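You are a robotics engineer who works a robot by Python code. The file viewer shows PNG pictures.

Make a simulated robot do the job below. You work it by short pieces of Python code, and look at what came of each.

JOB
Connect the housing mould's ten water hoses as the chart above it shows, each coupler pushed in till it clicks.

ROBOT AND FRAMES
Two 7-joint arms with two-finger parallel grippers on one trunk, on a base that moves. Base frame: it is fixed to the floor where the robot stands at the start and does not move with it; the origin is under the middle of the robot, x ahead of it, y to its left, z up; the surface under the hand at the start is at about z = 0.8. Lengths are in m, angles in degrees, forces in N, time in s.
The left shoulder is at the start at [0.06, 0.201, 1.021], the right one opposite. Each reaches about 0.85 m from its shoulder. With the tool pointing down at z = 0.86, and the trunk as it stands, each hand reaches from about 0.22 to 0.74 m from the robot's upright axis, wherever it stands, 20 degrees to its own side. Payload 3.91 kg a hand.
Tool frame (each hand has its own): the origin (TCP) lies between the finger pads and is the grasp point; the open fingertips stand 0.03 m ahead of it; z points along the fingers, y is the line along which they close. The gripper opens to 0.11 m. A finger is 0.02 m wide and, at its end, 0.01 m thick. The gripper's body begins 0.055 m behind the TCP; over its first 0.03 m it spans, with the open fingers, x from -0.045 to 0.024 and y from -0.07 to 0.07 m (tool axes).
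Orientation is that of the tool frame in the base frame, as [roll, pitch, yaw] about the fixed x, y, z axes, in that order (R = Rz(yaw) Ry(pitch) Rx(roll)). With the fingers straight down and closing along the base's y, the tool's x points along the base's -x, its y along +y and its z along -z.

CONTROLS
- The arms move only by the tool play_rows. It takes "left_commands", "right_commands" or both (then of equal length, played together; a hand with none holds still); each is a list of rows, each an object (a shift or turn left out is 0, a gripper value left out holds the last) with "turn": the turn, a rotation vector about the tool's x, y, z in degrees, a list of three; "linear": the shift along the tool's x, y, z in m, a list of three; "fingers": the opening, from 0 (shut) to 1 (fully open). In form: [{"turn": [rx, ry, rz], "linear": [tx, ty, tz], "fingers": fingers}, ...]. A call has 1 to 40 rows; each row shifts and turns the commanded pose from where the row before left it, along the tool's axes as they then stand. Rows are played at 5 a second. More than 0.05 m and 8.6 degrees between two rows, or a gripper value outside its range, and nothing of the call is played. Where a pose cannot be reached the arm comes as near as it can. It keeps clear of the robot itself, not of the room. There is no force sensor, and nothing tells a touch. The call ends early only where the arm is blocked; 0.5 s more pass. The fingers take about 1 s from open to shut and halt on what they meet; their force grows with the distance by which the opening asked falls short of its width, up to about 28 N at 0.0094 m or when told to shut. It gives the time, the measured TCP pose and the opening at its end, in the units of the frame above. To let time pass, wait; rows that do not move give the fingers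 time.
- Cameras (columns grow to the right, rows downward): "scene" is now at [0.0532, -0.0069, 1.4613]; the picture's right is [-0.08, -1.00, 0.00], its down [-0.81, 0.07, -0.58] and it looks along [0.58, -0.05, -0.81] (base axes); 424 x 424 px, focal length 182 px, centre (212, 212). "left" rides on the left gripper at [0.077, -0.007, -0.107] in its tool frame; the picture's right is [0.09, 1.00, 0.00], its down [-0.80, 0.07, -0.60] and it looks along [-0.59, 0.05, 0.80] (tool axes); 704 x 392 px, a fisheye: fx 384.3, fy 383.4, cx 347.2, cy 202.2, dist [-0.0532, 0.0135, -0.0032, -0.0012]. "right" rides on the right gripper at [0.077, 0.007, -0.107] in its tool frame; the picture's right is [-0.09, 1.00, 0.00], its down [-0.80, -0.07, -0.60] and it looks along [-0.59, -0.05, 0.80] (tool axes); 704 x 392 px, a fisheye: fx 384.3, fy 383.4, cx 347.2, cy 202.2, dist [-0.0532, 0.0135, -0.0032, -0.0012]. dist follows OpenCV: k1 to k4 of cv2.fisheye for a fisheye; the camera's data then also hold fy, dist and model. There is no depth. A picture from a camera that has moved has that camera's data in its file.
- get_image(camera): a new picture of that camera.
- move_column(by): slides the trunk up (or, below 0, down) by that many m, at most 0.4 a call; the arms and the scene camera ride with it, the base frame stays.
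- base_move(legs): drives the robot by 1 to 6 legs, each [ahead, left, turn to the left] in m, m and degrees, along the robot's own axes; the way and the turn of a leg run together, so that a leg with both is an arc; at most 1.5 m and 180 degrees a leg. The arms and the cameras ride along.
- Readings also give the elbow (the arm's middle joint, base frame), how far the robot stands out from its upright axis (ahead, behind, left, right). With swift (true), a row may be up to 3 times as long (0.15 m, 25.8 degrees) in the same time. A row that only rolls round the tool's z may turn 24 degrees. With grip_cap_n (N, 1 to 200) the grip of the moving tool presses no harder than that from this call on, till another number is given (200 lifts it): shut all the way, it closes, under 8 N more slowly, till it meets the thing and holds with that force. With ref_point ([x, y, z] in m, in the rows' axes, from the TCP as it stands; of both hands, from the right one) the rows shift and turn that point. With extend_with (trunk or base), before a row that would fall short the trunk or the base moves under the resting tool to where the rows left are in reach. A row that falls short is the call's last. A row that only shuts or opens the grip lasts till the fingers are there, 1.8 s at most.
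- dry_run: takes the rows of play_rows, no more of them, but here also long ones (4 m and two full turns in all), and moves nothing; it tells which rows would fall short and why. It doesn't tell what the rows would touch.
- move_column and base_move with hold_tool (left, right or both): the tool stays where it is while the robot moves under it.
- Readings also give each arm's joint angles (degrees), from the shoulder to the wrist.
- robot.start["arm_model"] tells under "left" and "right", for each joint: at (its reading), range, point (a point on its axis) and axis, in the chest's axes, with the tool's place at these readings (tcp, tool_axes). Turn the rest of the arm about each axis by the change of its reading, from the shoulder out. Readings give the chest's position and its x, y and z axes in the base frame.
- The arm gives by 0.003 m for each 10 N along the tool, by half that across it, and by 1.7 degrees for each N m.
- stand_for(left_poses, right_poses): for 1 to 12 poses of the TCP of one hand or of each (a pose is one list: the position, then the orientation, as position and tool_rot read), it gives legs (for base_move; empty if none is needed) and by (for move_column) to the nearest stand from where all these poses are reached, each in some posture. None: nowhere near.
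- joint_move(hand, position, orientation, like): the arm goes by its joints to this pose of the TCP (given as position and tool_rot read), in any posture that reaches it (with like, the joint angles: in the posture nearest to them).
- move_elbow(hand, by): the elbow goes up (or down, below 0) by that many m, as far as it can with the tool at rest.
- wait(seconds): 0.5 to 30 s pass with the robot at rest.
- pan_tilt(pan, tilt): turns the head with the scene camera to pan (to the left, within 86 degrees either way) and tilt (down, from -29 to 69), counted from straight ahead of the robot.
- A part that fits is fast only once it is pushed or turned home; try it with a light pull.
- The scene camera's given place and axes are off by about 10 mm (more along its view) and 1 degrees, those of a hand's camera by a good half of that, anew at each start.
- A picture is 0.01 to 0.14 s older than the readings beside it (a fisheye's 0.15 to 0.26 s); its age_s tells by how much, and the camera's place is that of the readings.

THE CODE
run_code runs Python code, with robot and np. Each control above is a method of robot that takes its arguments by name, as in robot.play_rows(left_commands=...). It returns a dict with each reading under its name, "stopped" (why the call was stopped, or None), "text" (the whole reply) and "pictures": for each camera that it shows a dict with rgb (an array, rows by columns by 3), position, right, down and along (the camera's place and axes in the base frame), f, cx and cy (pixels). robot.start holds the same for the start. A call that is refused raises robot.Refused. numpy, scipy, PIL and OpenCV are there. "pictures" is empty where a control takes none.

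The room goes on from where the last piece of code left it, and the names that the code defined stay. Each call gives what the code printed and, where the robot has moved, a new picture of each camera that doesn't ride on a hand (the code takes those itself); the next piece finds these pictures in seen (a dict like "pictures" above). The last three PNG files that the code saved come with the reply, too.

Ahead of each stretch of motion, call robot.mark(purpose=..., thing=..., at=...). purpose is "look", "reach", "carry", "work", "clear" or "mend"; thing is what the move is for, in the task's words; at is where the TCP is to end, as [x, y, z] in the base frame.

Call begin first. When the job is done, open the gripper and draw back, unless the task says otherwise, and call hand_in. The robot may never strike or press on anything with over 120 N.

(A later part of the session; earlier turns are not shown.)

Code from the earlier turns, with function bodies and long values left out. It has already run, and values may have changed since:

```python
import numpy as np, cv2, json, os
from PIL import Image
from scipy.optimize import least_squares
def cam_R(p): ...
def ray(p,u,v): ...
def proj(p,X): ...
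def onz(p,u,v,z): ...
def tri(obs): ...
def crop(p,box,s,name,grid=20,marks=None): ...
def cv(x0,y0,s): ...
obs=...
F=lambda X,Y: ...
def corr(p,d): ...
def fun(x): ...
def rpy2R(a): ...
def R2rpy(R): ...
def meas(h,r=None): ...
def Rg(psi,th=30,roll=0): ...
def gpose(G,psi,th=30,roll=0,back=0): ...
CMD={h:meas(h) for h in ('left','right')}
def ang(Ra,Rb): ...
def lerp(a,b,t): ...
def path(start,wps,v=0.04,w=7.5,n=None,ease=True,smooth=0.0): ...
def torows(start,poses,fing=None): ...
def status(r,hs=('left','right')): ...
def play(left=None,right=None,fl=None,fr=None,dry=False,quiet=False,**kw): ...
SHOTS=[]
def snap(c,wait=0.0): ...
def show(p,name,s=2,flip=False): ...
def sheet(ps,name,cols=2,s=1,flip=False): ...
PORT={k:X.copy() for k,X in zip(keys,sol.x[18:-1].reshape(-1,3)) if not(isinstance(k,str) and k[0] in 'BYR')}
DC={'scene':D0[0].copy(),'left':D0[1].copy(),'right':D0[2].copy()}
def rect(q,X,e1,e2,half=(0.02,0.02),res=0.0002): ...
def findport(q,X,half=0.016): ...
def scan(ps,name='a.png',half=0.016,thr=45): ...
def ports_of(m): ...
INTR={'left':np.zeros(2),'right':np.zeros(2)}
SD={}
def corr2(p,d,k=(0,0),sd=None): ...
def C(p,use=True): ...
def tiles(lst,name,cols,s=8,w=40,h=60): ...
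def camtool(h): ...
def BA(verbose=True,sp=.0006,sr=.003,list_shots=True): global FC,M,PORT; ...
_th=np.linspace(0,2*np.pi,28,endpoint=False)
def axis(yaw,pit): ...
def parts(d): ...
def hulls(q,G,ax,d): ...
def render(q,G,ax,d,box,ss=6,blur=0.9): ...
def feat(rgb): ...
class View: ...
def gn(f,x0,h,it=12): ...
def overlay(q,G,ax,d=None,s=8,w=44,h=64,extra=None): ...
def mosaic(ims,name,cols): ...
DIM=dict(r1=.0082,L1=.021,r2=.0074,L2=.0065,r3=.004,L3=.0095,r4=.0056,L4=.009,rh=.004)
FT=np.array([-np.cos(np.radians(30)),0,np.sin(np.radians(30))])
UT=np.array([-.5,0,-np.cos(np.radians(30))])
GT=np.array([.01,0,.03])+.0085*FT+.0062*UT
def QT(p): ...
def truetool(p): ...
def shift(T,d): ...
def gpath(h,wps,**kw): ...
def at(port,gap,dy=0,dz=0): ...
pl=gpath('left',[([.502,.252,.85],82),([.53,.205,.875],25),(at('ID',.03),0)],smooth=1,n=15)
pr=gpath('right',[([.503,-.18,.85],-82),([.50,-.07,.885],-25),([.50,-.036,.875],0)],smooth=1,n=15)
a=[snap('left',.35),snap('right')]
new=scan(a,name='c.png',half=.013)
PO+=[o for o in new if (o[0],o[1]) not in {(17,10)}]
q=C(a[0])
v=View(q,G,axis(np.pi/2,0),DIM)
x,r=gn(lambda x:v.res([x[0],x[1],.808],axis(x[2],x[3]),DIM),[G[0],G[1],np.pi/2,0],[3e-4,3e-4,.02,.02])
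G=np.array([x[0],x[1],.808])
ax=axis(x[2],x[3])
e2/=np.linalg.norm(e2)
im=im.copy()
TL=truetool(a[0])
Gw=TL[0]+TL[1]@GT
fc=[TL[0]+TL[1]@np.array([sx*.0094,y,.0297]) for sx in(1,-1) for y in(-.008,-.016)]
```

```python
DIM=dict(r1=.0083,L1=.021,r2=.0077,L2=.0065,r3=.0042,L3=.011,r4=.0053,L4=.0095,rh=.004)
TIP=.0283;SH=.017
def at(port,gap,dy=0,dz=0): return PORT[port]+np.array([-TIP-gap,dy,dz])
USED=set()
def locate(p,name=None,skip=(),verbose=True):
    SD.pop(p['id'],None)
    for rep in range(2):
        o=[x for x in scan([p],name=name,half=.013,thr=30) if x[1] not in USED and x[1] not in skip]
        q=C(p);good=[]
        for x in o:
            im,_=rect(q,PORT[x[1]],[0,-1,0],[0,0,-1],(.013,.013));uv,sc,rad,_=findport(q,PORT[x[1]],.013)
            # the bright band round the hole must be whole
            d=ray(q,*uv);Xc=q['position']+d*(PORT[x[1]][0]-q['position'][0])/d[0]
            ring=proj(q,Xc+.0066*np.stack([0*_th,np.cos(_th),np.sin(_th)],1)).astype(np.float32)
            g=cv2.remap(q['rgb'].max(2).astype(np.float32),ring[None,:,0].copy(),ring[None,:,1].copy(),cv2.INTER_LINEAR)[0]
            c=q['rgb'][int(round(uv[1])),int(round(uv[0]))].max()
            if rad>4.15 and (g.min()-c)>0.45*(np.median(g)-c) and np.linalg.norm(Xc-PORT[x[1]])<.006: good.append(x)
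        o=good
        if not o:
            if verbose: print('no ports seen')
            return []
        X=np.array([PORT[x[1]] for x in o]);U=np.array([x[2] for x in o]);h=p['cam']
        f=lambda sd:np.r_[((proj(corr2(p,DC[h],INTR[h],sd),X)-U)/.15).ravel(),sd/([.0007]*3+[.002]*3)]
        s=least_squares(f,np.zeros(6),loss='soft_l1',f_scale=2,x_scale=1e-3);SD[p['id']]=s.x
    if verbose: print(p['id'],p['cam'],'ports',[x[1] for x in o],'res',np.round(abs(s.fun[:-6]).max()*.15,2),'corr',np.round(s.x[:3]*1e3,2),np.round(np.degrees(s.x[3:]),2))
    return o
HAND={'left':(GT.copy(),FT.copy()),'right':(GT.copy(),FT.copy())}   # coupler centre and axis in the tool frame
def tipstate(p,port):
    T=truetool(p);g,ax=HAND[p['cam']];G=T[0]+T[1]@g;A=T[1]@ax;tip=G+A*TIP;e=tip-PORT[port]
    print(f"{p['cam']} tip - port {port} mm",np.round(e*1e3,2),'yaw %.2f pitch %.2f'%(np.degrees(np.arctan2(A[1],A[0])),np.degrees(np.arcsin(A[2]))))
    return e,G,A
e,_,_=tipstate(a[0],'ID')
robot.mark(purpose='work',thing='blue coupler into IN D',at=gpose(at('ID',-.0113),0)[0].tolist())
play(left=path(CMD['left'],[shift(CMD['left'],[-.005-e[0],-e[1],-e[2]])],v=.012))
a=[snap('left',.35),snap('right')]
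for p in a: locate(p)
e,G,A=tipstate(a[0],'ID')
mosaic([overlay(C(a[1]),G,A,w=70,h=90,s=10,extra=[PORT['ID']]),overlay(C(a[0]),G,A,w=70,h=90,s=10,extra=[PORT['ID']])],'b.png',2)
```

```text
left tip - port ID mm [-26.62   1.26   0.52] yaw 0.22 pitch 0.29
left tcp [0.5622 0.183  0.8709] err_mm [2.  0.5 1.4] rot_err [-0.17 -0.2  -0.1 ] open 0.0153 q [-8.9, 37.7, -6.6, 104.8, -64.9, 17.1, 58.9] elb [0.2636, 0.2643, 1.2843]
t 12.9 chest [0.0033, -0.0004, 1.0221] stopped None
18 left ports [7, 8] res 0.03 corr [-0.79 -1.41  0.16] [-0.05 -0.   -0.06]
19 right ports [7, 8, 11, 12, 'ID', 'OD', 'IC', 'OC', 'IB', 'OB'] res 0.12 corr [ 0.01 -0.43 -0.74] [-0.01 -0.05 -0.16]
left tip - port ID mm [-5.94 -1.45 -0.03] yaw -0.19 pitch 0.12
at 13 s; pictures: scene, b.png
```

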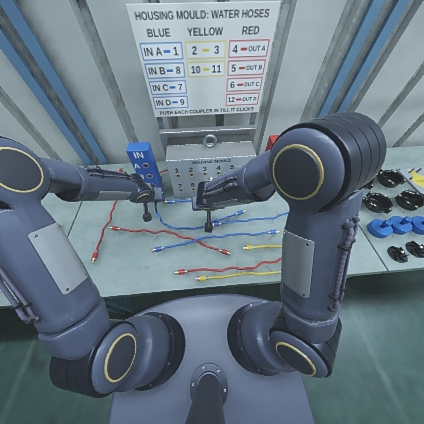

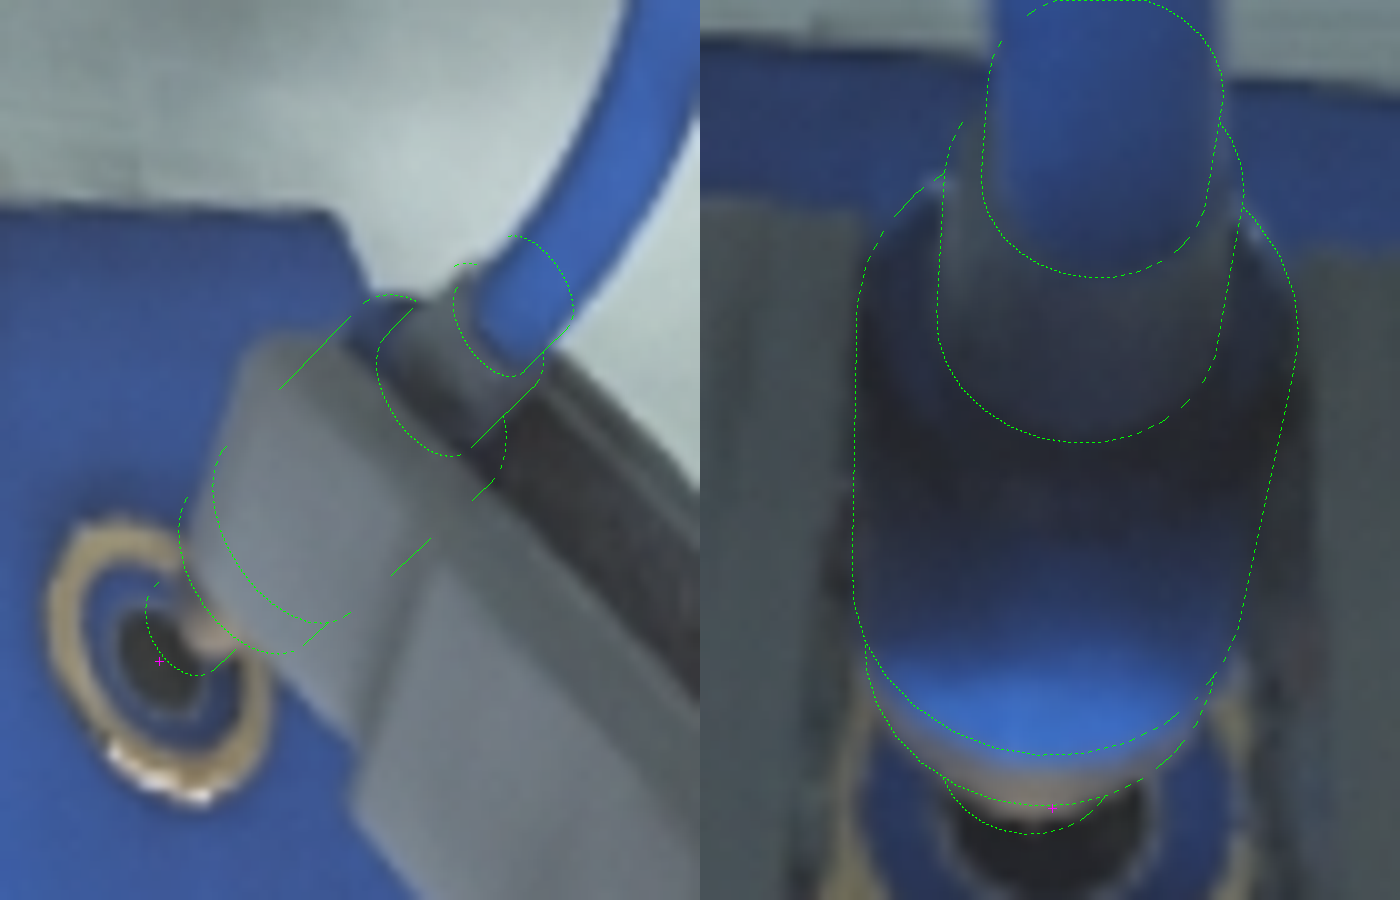

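```python
T1=shift(CMD['left'],[.002,.0011,0]);T2=shift(T1,[.0045,0,0])
play(left=[T1,T2])
a=[snap('left',.35),snap('right')]
for p in a: locate(p)
e,G,A=tipstate(a[0],'ID')
mosaic([overlay(C(a[1]),G,A,w=70,h=100,s=10,extra=[PORT['ID']]),overlay(C(a[0]),G,A,w=70,h=100,s=10,extra=[PORT['ID']])],'b.png',2)
```

```text
left tcp [0.5669 0.1838 0.8721] err_mm [0.2 0.2 2.6] rot_err [-0.26 -0.2  -0.15] open 0.0153 q [-7.6, 38.0, -5.3, 103.5, -63.5, 17.9, 56.8] elb [0.2641, 0.2677, 1.2806]
t 13.7 chest [0.0033, -0.0004, 1.0221] stopped None
20 left ports [7, 8] res 0.05 corr [-0.3  -1.03  1.58] [-0.12 -0.02 -0.02]
21 right ports [7, 8, 11, 12, 'OD', 'IC', 'OC', 'IB', 'OB'] res 0.15 corr [-0.01 -0.44 -0.66] [-0.02 -0.01 -0.16]
left tip - port ID mm [ 1.9  -0.59  0.87] yaw -0.35 pitch 0.23
at 14 s; pictures: scene, b.png
```

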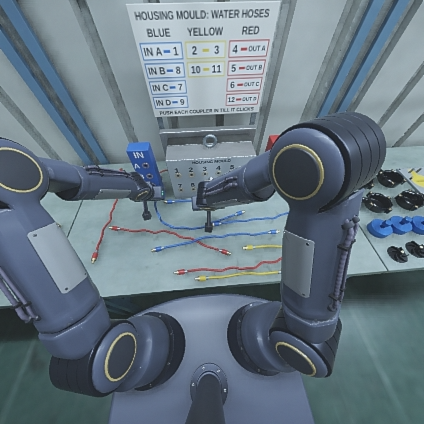

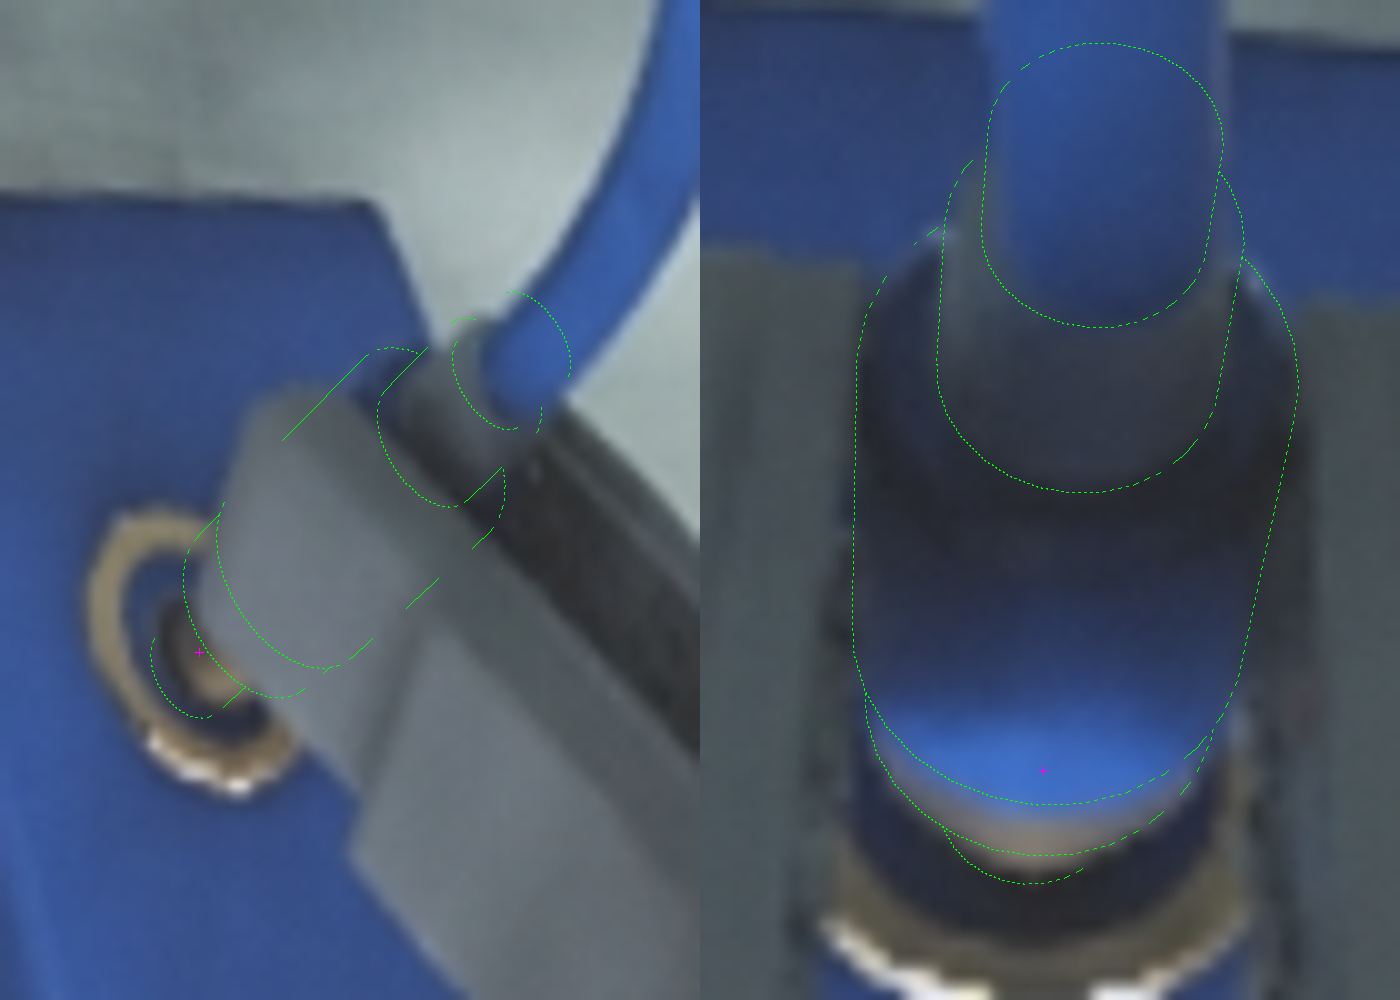

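```python
b0=a
T0=CMD['left']
play(left=[shift(T0,[d,.0002,-.0005]) for d in(.004,.008,.011,.013)])
a=[snap('left',.35),snap('right')]
for p in a: locate(p)
e,G,A=tipstate(a[0],'ID')
mosaic([overlay(C(a[1]),G,A,w=70,h=100,s=10,extra=[PORT['ID']]),overlay(C(a[0]),G,A,w=70,h=100,s=10,extra=[PORT['ID']])],'b.png',2)
```

```text
left tcp [0.5737 0.1846 0.8709] err_mm [-6.   0.8  1.9] rot_err [-0.26  0.3  -0.25] open 0.0153 q [-5.8, 39.2, -3.0, 101.1, -61.3, 19.7, 53.6] elb [0.2731, 0.273, 1.2738]
t 14.8 chest [0.0009, 0.0004, 1.0204] stopped None
22 left ports [7, 8] res 0.07 corr [-0.61 -0.66  0.21] [-0.1  -0.   -0.03]
23 right ports [7, 8, 11, 12, 'OD', 'IC', 'OC', 'OB'] res 0.12 corr [ 0.74  0.96 -0.73] [-0.02 -0.   -0.12]
left tip - port ID mm [ 7.92 -0.36 -0.26] yaw -0.22 pitch -0.26
at 15 s; pictures: scene, b.png
```

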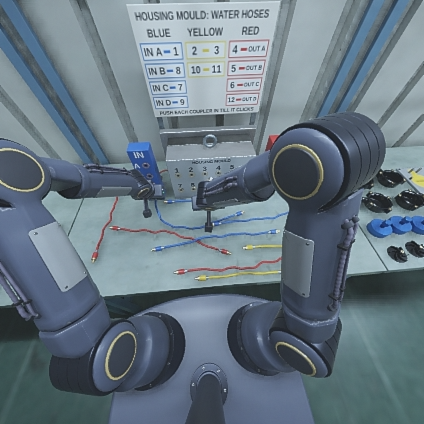

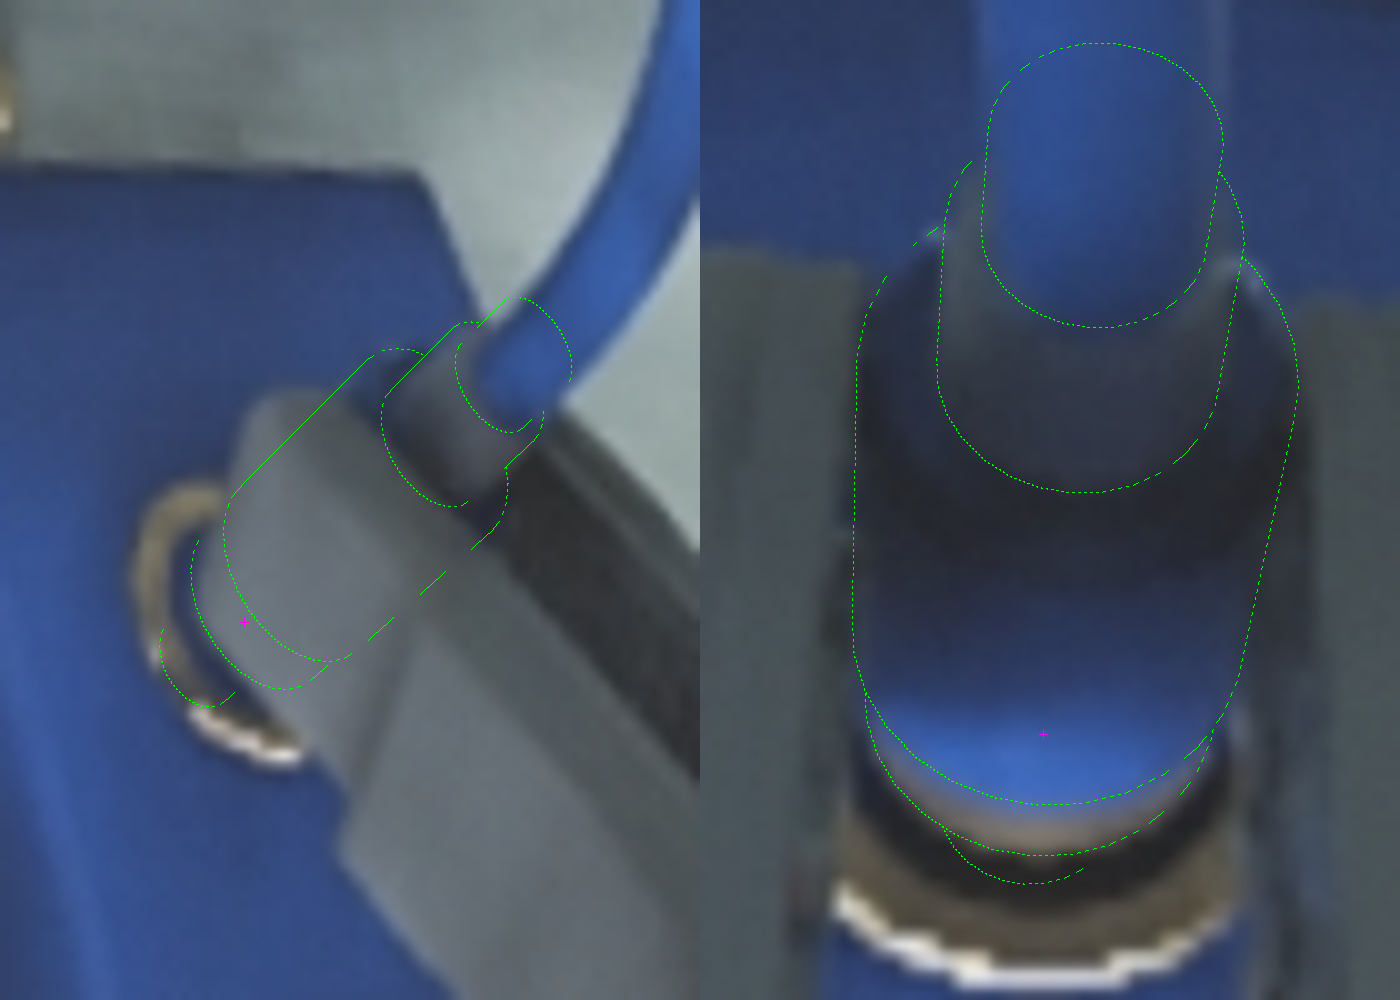

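```python
b1=a
T0=CMD['left']
play(left=[shift(T0,[d,0,0]) for d in(.002,.004)])
a=[snap('left',.35),snap('right')]
for p in a: locate(p)
e,G,A=tipstate(a[0],'ID')
mosaic([overlay(C(a[1]),G,A,w=70,h=100,s=10,extra=[PORT['ID']]),overlay(C(a[0]),G,A,w=70,h=100,s=10,extra=[PORT['ID']])],'b.png',2)
```

```text
left tcp [0.58   0.1844 0.872 ] err_mm [-3.7  0.6  3. ] rot_err [-0.35  0.3  -0.2 ] open 0.0153 q [-5.2, 39.8, -2.3, 100.0, -60.7, 20.2, 52.7] elb [0.2747, 0.2709, 1.2715]
t 15.5 chest [0.001, 0.0004, 1.0203] stopped None
24 left ports [7, 8] res 0.03 corr [-1.7  -1.32 -0.69] [ 0.01  0.01 -0.08]
25 right ports [7, 8, 11, 12, 'OD', 'IC', 'OC', 'OB'] res 0.16 corr [ 0.15  1.06 -0.42] [-0.02 -0.02 -0.1 ]
left tip - port ID mm [10.68 -0.43 -0.61] yaw -0.29 pitch -0.39
at 16 s; pictures: scene, b.png
```

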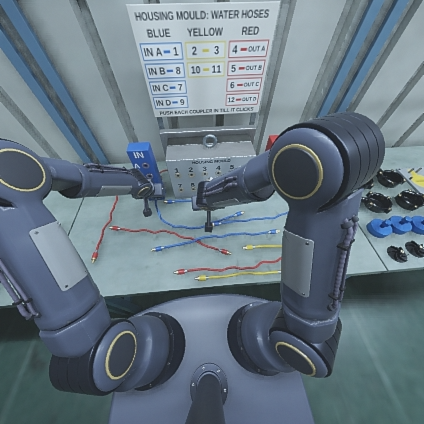

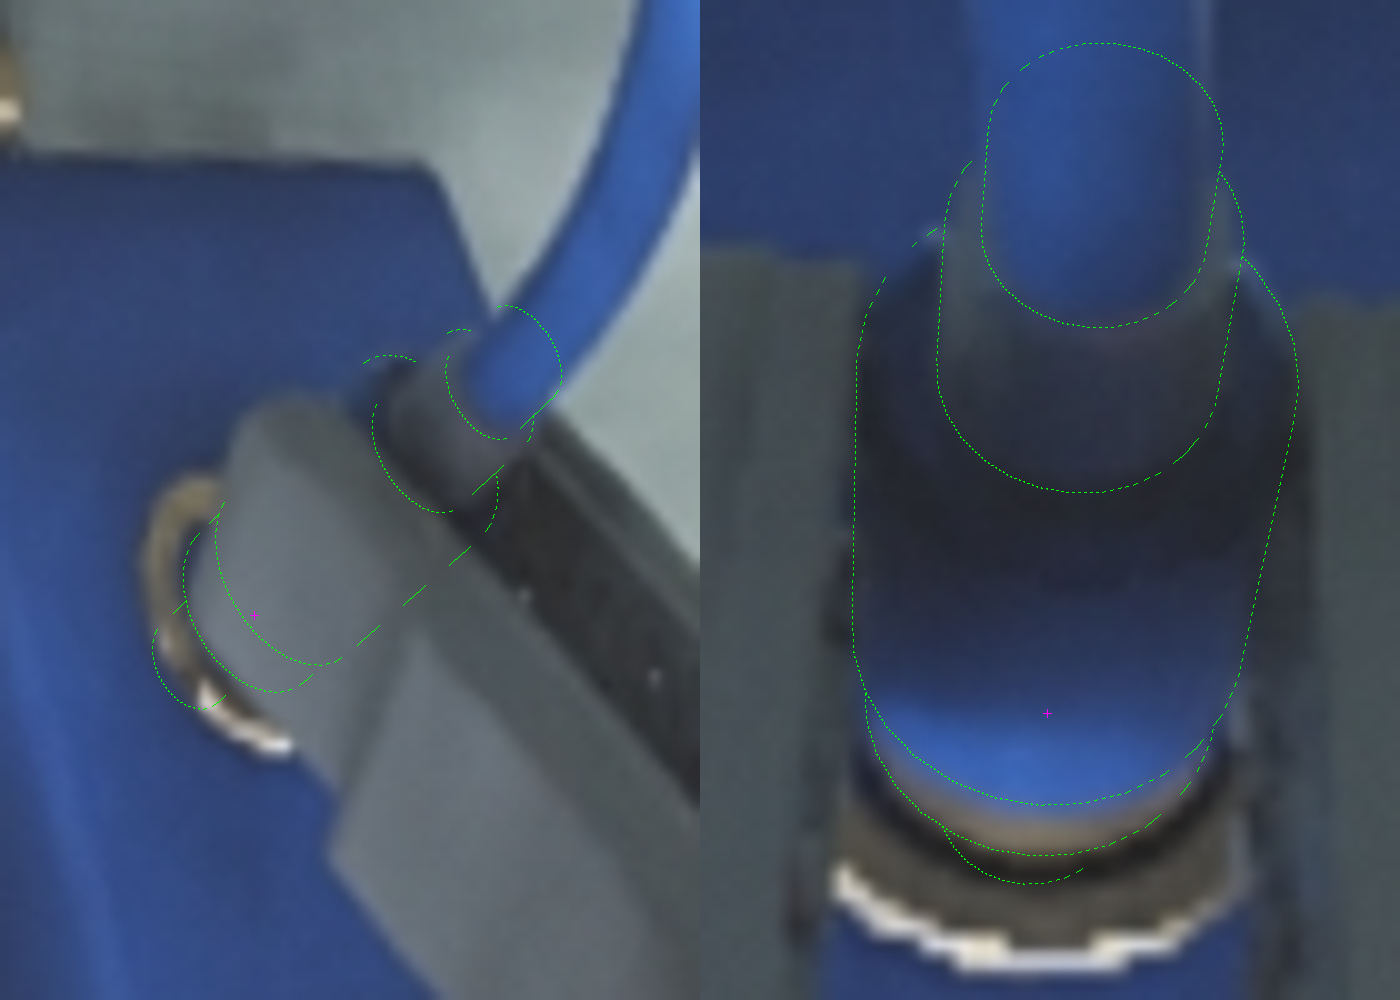

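```python
b2=a
T0=CMD['left']
play(left=[shift(T0,[d,0,0]) for d in(.002,.004)])
a=[snap('left',.35),snap('right')]
for p in a: locate(p)
e,G,A=tipstate(a[0],'ID')
mosaic([overlay(C(a[1]),G,A,w=70,h=100,s=10,extra=[PORT['ID']]),overlay(C(a[0]),G,A,w=70,h=100,s=10,extra=[PORT['ID']])],'b.png',2)
```

```text
left tcp [0.5803 0.1843 0.872 ] err_mm [-7.4  0.5  3. ] rot_err [-0.17  0.8  -0.2 ] open 0.0153 q [-4.5, 40.0, -1.3, 99.3, -59.6, 21.3, 51.3] elb [0.2762, 0.2756, 1.2676]
t 16.2 chest [-0.0004, 0.0007, 1.0215] stopped None
26 left ports [7, 8] res 0.03 corr [0.04 0.15 0.28] [-0.04 -0.    0.  ]
27 right ports [7, 8, 11, 12, 'OD', 'IC', 'OC', 'OB'] res 0.15 corr [ 0.92  0.89 -0.89] [-0.03 -0.01 -0.12]
left tip - port ID mm [13.36 -0.39 -1.16] yaw -0.13 pitch -0.84
at 16 s; pictures: scene, b.png
```

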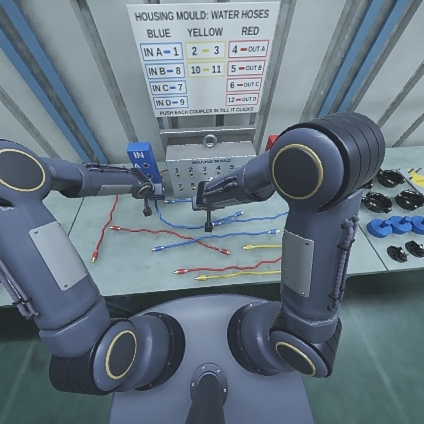

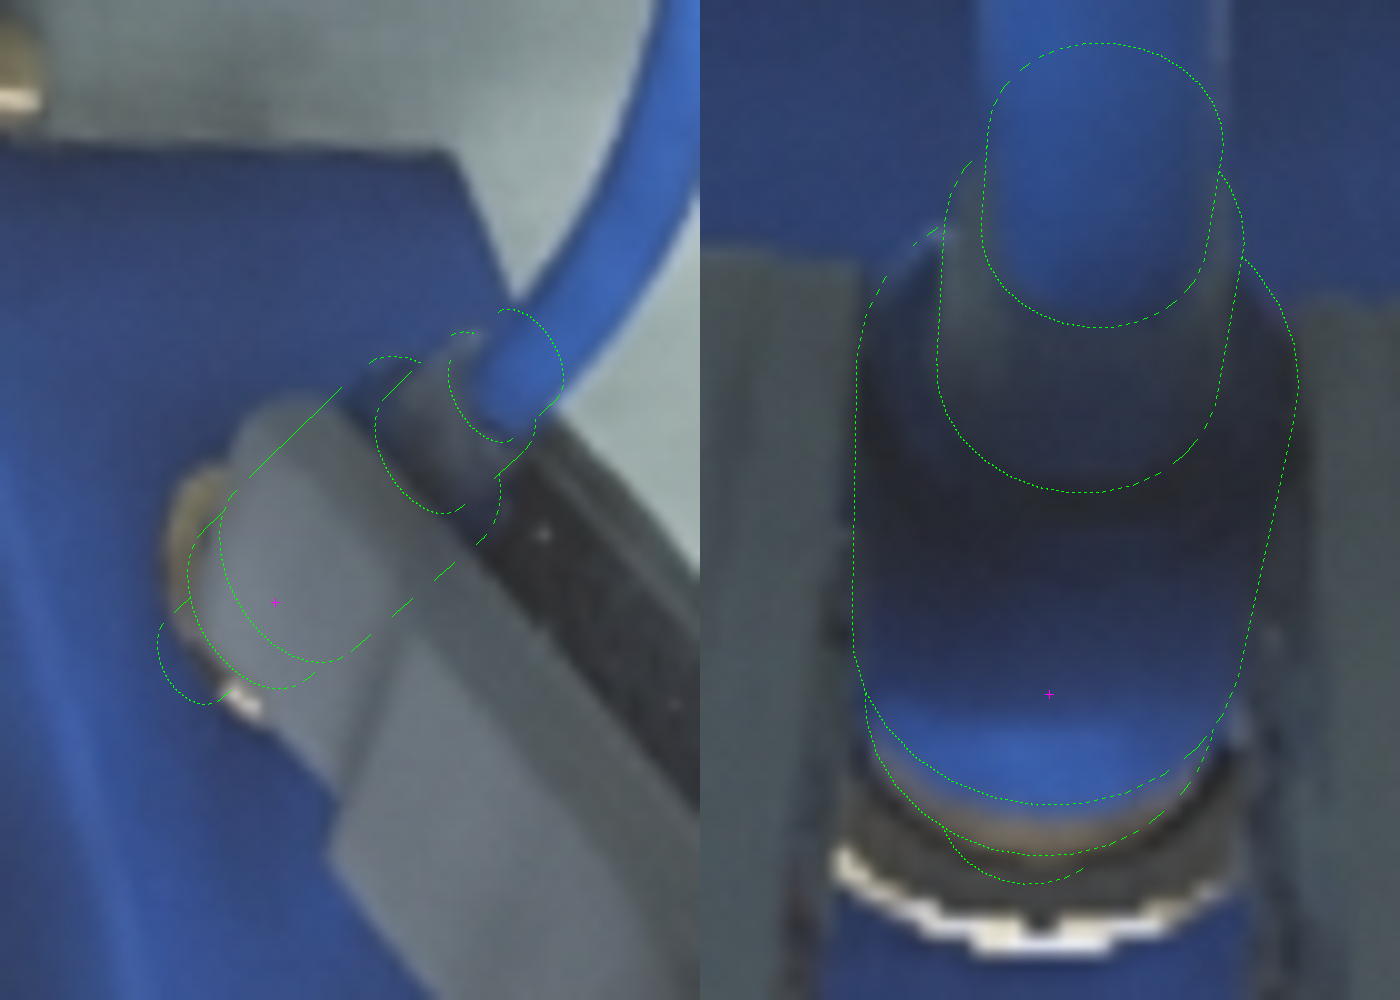

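```python
b3=a
T0=CMD['left']
play(left=[shift(T0,[d,0,0]) for d in(.002,.004)])
a=[snap('left',.35),snap('right')]
for p in a: locate(p)
e,G,A=tipstate(a[0],'ID')
tiles([(x[0],332,178,None) for x in(b0,b1,b2,b3,a)]+[(x[1],625,175,None) for x in(b0,b1,b2,b3,a)],'a.png',5,s=6,w=48,h=80)
```

```text
left tcp [0.5795 0.1825 0.8699] err_mm [-12.2  -1.3   0.9] rot_err [-0.   1.3 -0. ] open 0.0153 q [-4.0, 40.2, -0.6, 98.8, -58.9, 22.1, 50.4] elb [0.277, 0.274, 1.2674]
t 16.7 chest [-0.0009, 0.0007, 1.0216] stopped None
28 left ports [7, 8] res 0.11 corr [ 0.23 -0.04  0.9 ] [-0.17 -0.01  0.05]
29 right ports [7, 8, 11, 12, 'OD', 'IC', 'OC', 'OB'] res 0.12 corr [-0.43 -0.6   0.16] [ 0.08 -0.07 -0.28]
left tip - port ID mm [12.79 -0.05 -1.14] yaw -0.11 pitch -1.44
at 17 s; pictures: scene, a.png
```

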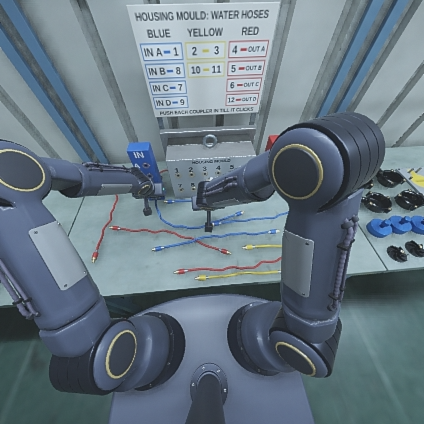

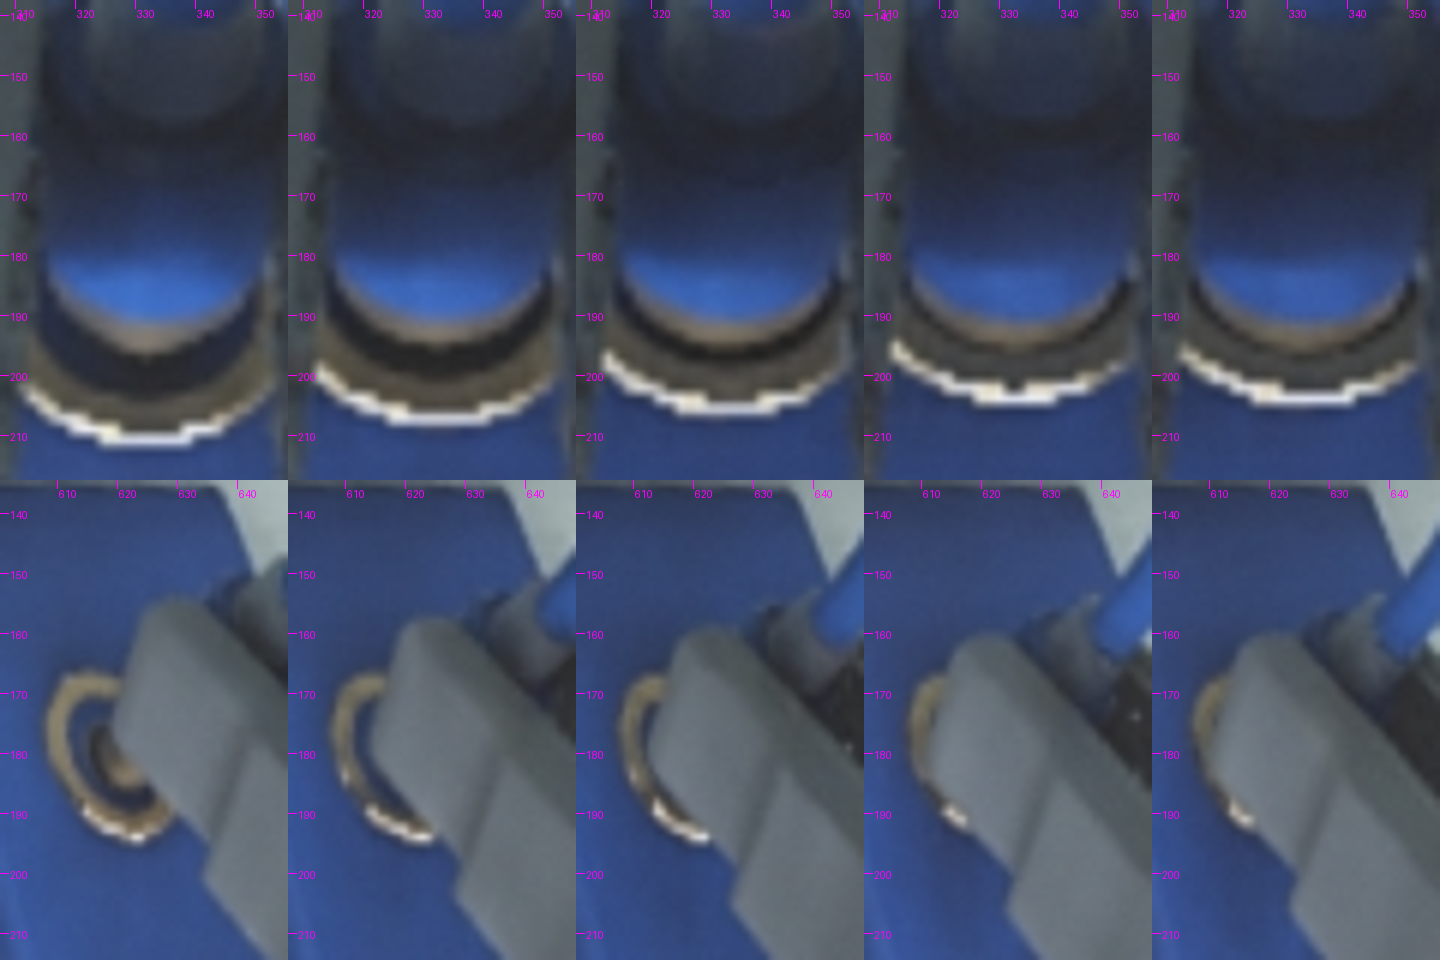

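```python
b4=a
T0=CMD['left']
play(left=[shift(T0,[d,0,0]) for d in(-.008,-.014,-.019)])
a=[snap('left',.35),snap('right')]
for p in a: locate(p)
e,G,A=tipstate(a[0],'ID')
tiles([(x[0],332,178,None) for x in(b2,b4,a)]+[(x[1],625,175,None) for x in(b2,b4,a)],'a.png',3,s=6,w=48,h=80)
```

```text
left tcp [0.5786 0.184  0.8705] err_mm [5.9 0.2 1.5] rot_err [-0.26 -0.7  -0.05] open 0.0153 q [-7.6, 39.4, -5.4, 101.6, -63.0, 17.8, 56.3] elb [0.2692, 0.2664, 1.2744]
t 17.7 chest [0.0039, 0.0, 1.0202] stopped None
30 left ports [7, 8] res 0.05 corr [-0.41 -0.54  0.18] [-0.07 -0.   -0.01]
31 right ports [7, 8, 11, 12, 'OD', 'OC'] res 0.08 corr [ 0.15 -0.17  0.23] [ 0.01 -0.01 -0.15]
left tip - port ID mm [13.52 -0.46 -1.23] yaw -0.13 pitch 0.71
at 18 s; pictures: scene, a.png
```

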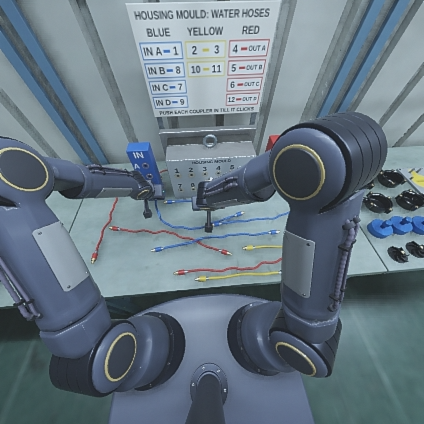

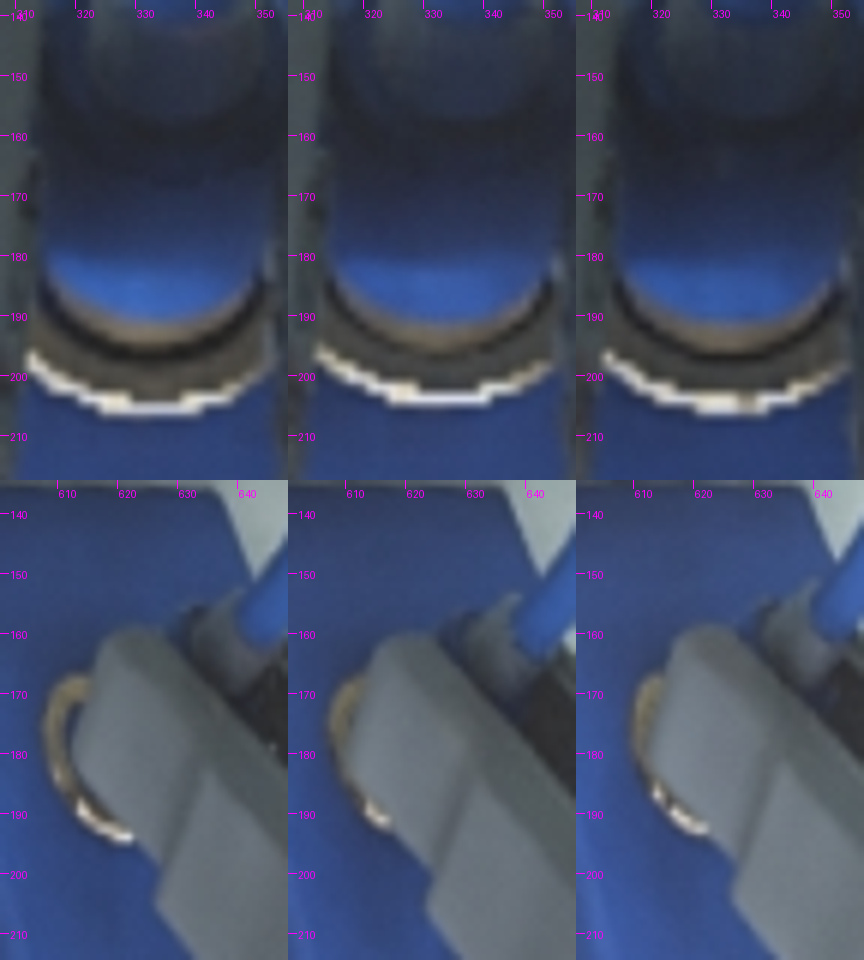

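```python
USED.add('ID')
ZC=.808
def fitc(ps,G,yaw,z=ZC,pit=0.0,free_z=False,reps=2):
    x=np.array([G[0],G[1],np.radians(yaw)]+([z,pit] if free_z else []))
    def un(x): return (np.array([x[0],x[1],x[3] if free_z else z]),axis(x[2],x[4] if free_z else pit))
    for rep in range(reps):
        V=[View(C(p),*un(x),DIM) for p in ps]
        x,r=gn(lambda x:np.concatenate([v.res(*un(x),DIM) for v in V]),x,[3e-4,3e-4,.02]+([3e-4,.02] if free_z else []),it=8)
    G,ax=un(x);print('fit',G,'yaw %.1f'%np.degrees(x[2]),'pitch %.1f'%np.degrees(np.arcsin(ax[2])),'rms %.2f'%np.sqrt((r**2).mean()))
    return G,np.degrees(x[2]),[overlay(v.q,G,ax,w=56,h=64,s=6) for v in V]
G=onz(C(a[1]),704-1213/2,392-(1380-784)/2,ZC);print(G)
g9,y9,ims=fitc([SHOTS[17],a[1]],G,-68)
E={}
for k,ids,G,yw in [('B3L',[1,2],[.36,.165],98),('B3R',[2,4,7],[.395,-.295],-88),('B2L',[1,2,4],[.453,-.066],90),('B2R',[2,4],[.50,-.53],-85)]:
    ps=[SHOTS[i] for i in ids];p=ps[0];G=onz(C(p),*obs[p['cam']][k],ZC)
    g,y,im=fitc(ps,G,yw);E[k]=(g,y);ims+=im[-2:]
mosaic(ims,'a.png',4)
GT=np.array([.01,0,.03])+.006*FT+.0072*UT;print(GT)
```

```text
[ 0.5119 -0.1887  0.808 ]
fit [ 0.5079 -0.1844  0.808 ] yaw -72.4 pitch 0.0 rms 2.01
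fit [0.3637 0.1629 0.808 ] yaw 98.4 pitch 0.0 rms 0.54
fit [ 0.3985 -0.2907  0.808 ] yaw -87.3 pitch 0.0 rms 0.60
Traceback (most recent call last):
  File "code25", line 17, in <module>
    g,y,im=fitc(ps,G,yw);E[k]=(g,y);ims+=im[-2:]
           ~~~~^^^^^^^^^
  File "code25", line 8, in fitc
    V=[View(C(p),*un(x),DIM) for p in ps]
       ~~~~^^^^^^^^^^^^^^^^^
  File "code12", line 34, in __init__
    s.w&=cv2.dilate((render(q,G,ax,d,s.box)[...,3]<.5).astype(np.uint8),np.ones((2*m-1,2*m-1),np.uint8))>0
                     ~~~~~~^^^^^^^^^^^^^^^^
  File "code12", line 18, in render
    h=cv2.convexHull((((uv-[x0,y0]+.5)*ss-.5)*16).round().astype(np.int32));cv2.fillConvexPoly(im,h,int(lab),8,4)
                                                                            ~~~~~~~~~~~~~~~~~~^^^^^^^^^^^^^^^^^^^
cv2.error: OpenCV(4.12.0) :-1: error: (-5:Bad argument) in function 'fillConvexPoly'
> Overload resolution failed:
>  - Layout of the output array img is incompatible with cv::Mat
>  - Expected Ptr<cv::UMat> for argument 'img'
at 18 s; pictures: none, as the robot has not moved
```

```python
g9,y9,ims=fitc([a[1]],g9,-68)
g,y,im=fitc([SHOTS[17]],g9,-68);ims+=im
for k,ids,yw in [('B2L',[1,2],90),('B2R',[2,4],-85)]:
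    ps=[SHOTS[i] for i in ids];p=ps[0];G=onz(C(p),*obs[p['cam']][k],ZC)
    g,y,im=fitc(ps,G,yw);E[k]=(g,y);ims+=im[-2:]
mosaic(ims,'a.png',4)
GT=np.array([.01,0,.03])+.006*FT+.0072*UT;print(GT)
```

```text
fit [ 0.5011 -0.1769  0.808 ] yaw -70.8 pitch 0.0 rms 2.28
fit [ 0.5083 -0.1846  0.808 ] yaw -74.4 pitch 0.0 rms 0.86
fit [ 0.4556 -0.0672  0.808 ] yaw 96.1 pitch 0.0 rms 0.47
fit [ 0.5024 -0.5198  0.808 ] yaw -84.2 pitch 0.0 rms 0.41
[0.0012 0.     0.0268]
at 18 s; pictures: a.png
```

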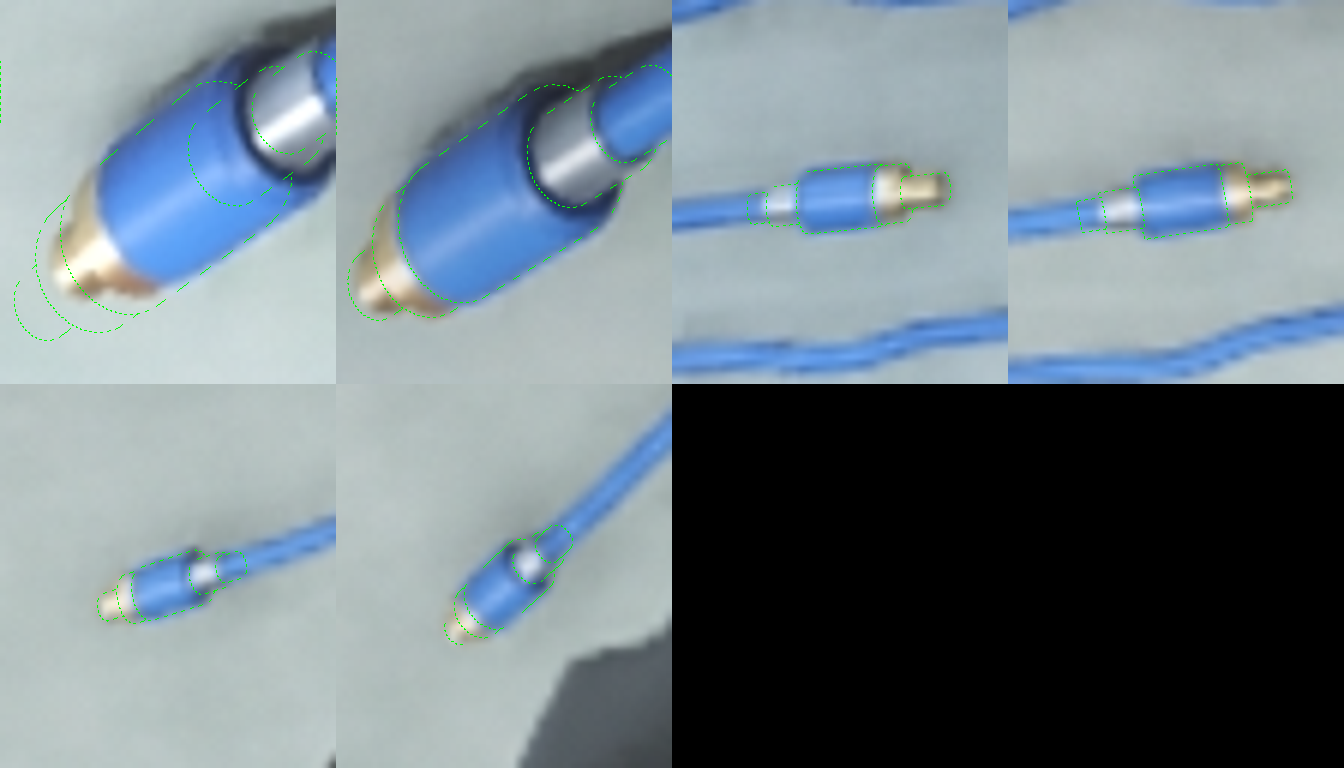

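```python
def coarse(p,G,yaw,z=ZC,ra=.012,rl=.006):
    q=C(p);ax=axis(np.radians(yaw),0);lat=np.array([-ax[1],ax[0],0]);G=np.array([G[0],G[1],z])
    d=np.linalg.norm(G-q['position']);v=View(q,G,ax,DIM,m=int(5+.008*384/d))
    v.w[:]=True;best=None
    for s in np.arange(-ra,ra+1e-6,.003):
        for l in np.arange(-rl,rl+1e-6,.003):
            r=v.res(G+s*ax+l*lat,ax,DIM);c=r@r
            if best is None or c<best[0]: best=(c,G+s*ax+l*lat)
    return best[1]
def find(p,G,yaw,**kw):
    return fitc([p],coarse(p,G,yaw,**kw),yaw,z=kw.get('z',ZC))
g9,y9,ims=find(a[1],g9,-70)
def rebase(h,p=None):
    CMD[h]=lerp(meas(h),truetool(p),.6) if p is not None else meas(h)
def hover(G,yaw,back=.05): return (np.array(G)-back*Rg(yaw)[:,2],yaw)
def release(h,pull=.006):
    T=shift(CMD[h],[pull,0,0]);return [T,T,T]
robot.mark(purpose='mend',thing='dropped blue coupler for port 9; left hand clears IN D',at=gpose(g9,y9)[0].tolist())
rl=release('left');T=rl[-1]
pl=rl+path(T,[shift(T,[-.02,0,.025]),gpose([.46,.20,.90],0)],smooth=1)
pr=gpath('right',[hover(g9,y9)])
play(pl,pr,fl=.3,fr=.38)
a=[snap('left',.35),snap('right')]
for p in a: locate(p)
g9,y9,im=find(a[1],g9,y9)
mosaic(ims+im,'b.png',2)
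sheet(a,'a.png',cols=1,s=2,flip=True)
```

```text
fit [ 0.4984 -0.1688  0.808 ] yaw -73.4 pitch 0.0 rms 0.88
left tcp [0.4466 0.2019 0.9236] err_mm [-1.1  1.9 -0.2] rot_err [-0.26 -0.3  -0.05] open 0.0332 q [-11.9, 16.2, -7.2, 126.4, -68.1, 19.3, 62.2] elb [0.1551, 0.294, 1.3299]
right tcp [ 0.4865 -0.1343  0.8757] err_mm [-1.2 -1.2  0.6] rot_err [-0.22  0.03  0.12] open 0.0413 q [-42.7, 51.1, -28.1, 97.3, -35.1, 52.1, 119.7] elb [0.2519, -0.105, 1.2797]
t 20.5 chest [0.0017, 0.0006, 1.0207] stopped None
32 left ports [3, 4, 7, 8, 9, 10, 11, 'IC'] res 0.16 corr [0.23 0.36 0.69] [-0.02 -0.07  0.06]
33 right ports [10, 11, 12] res 0.11 corr [1.15 1.83 1.18] [-0.24 -0.06  0.21]
fit [ 0.4976 -0.1692  0.808 ] yaw -73.6 pitch 0.0 rms 0.89
at 20 s; pictures: scene, b.png, a.png
```

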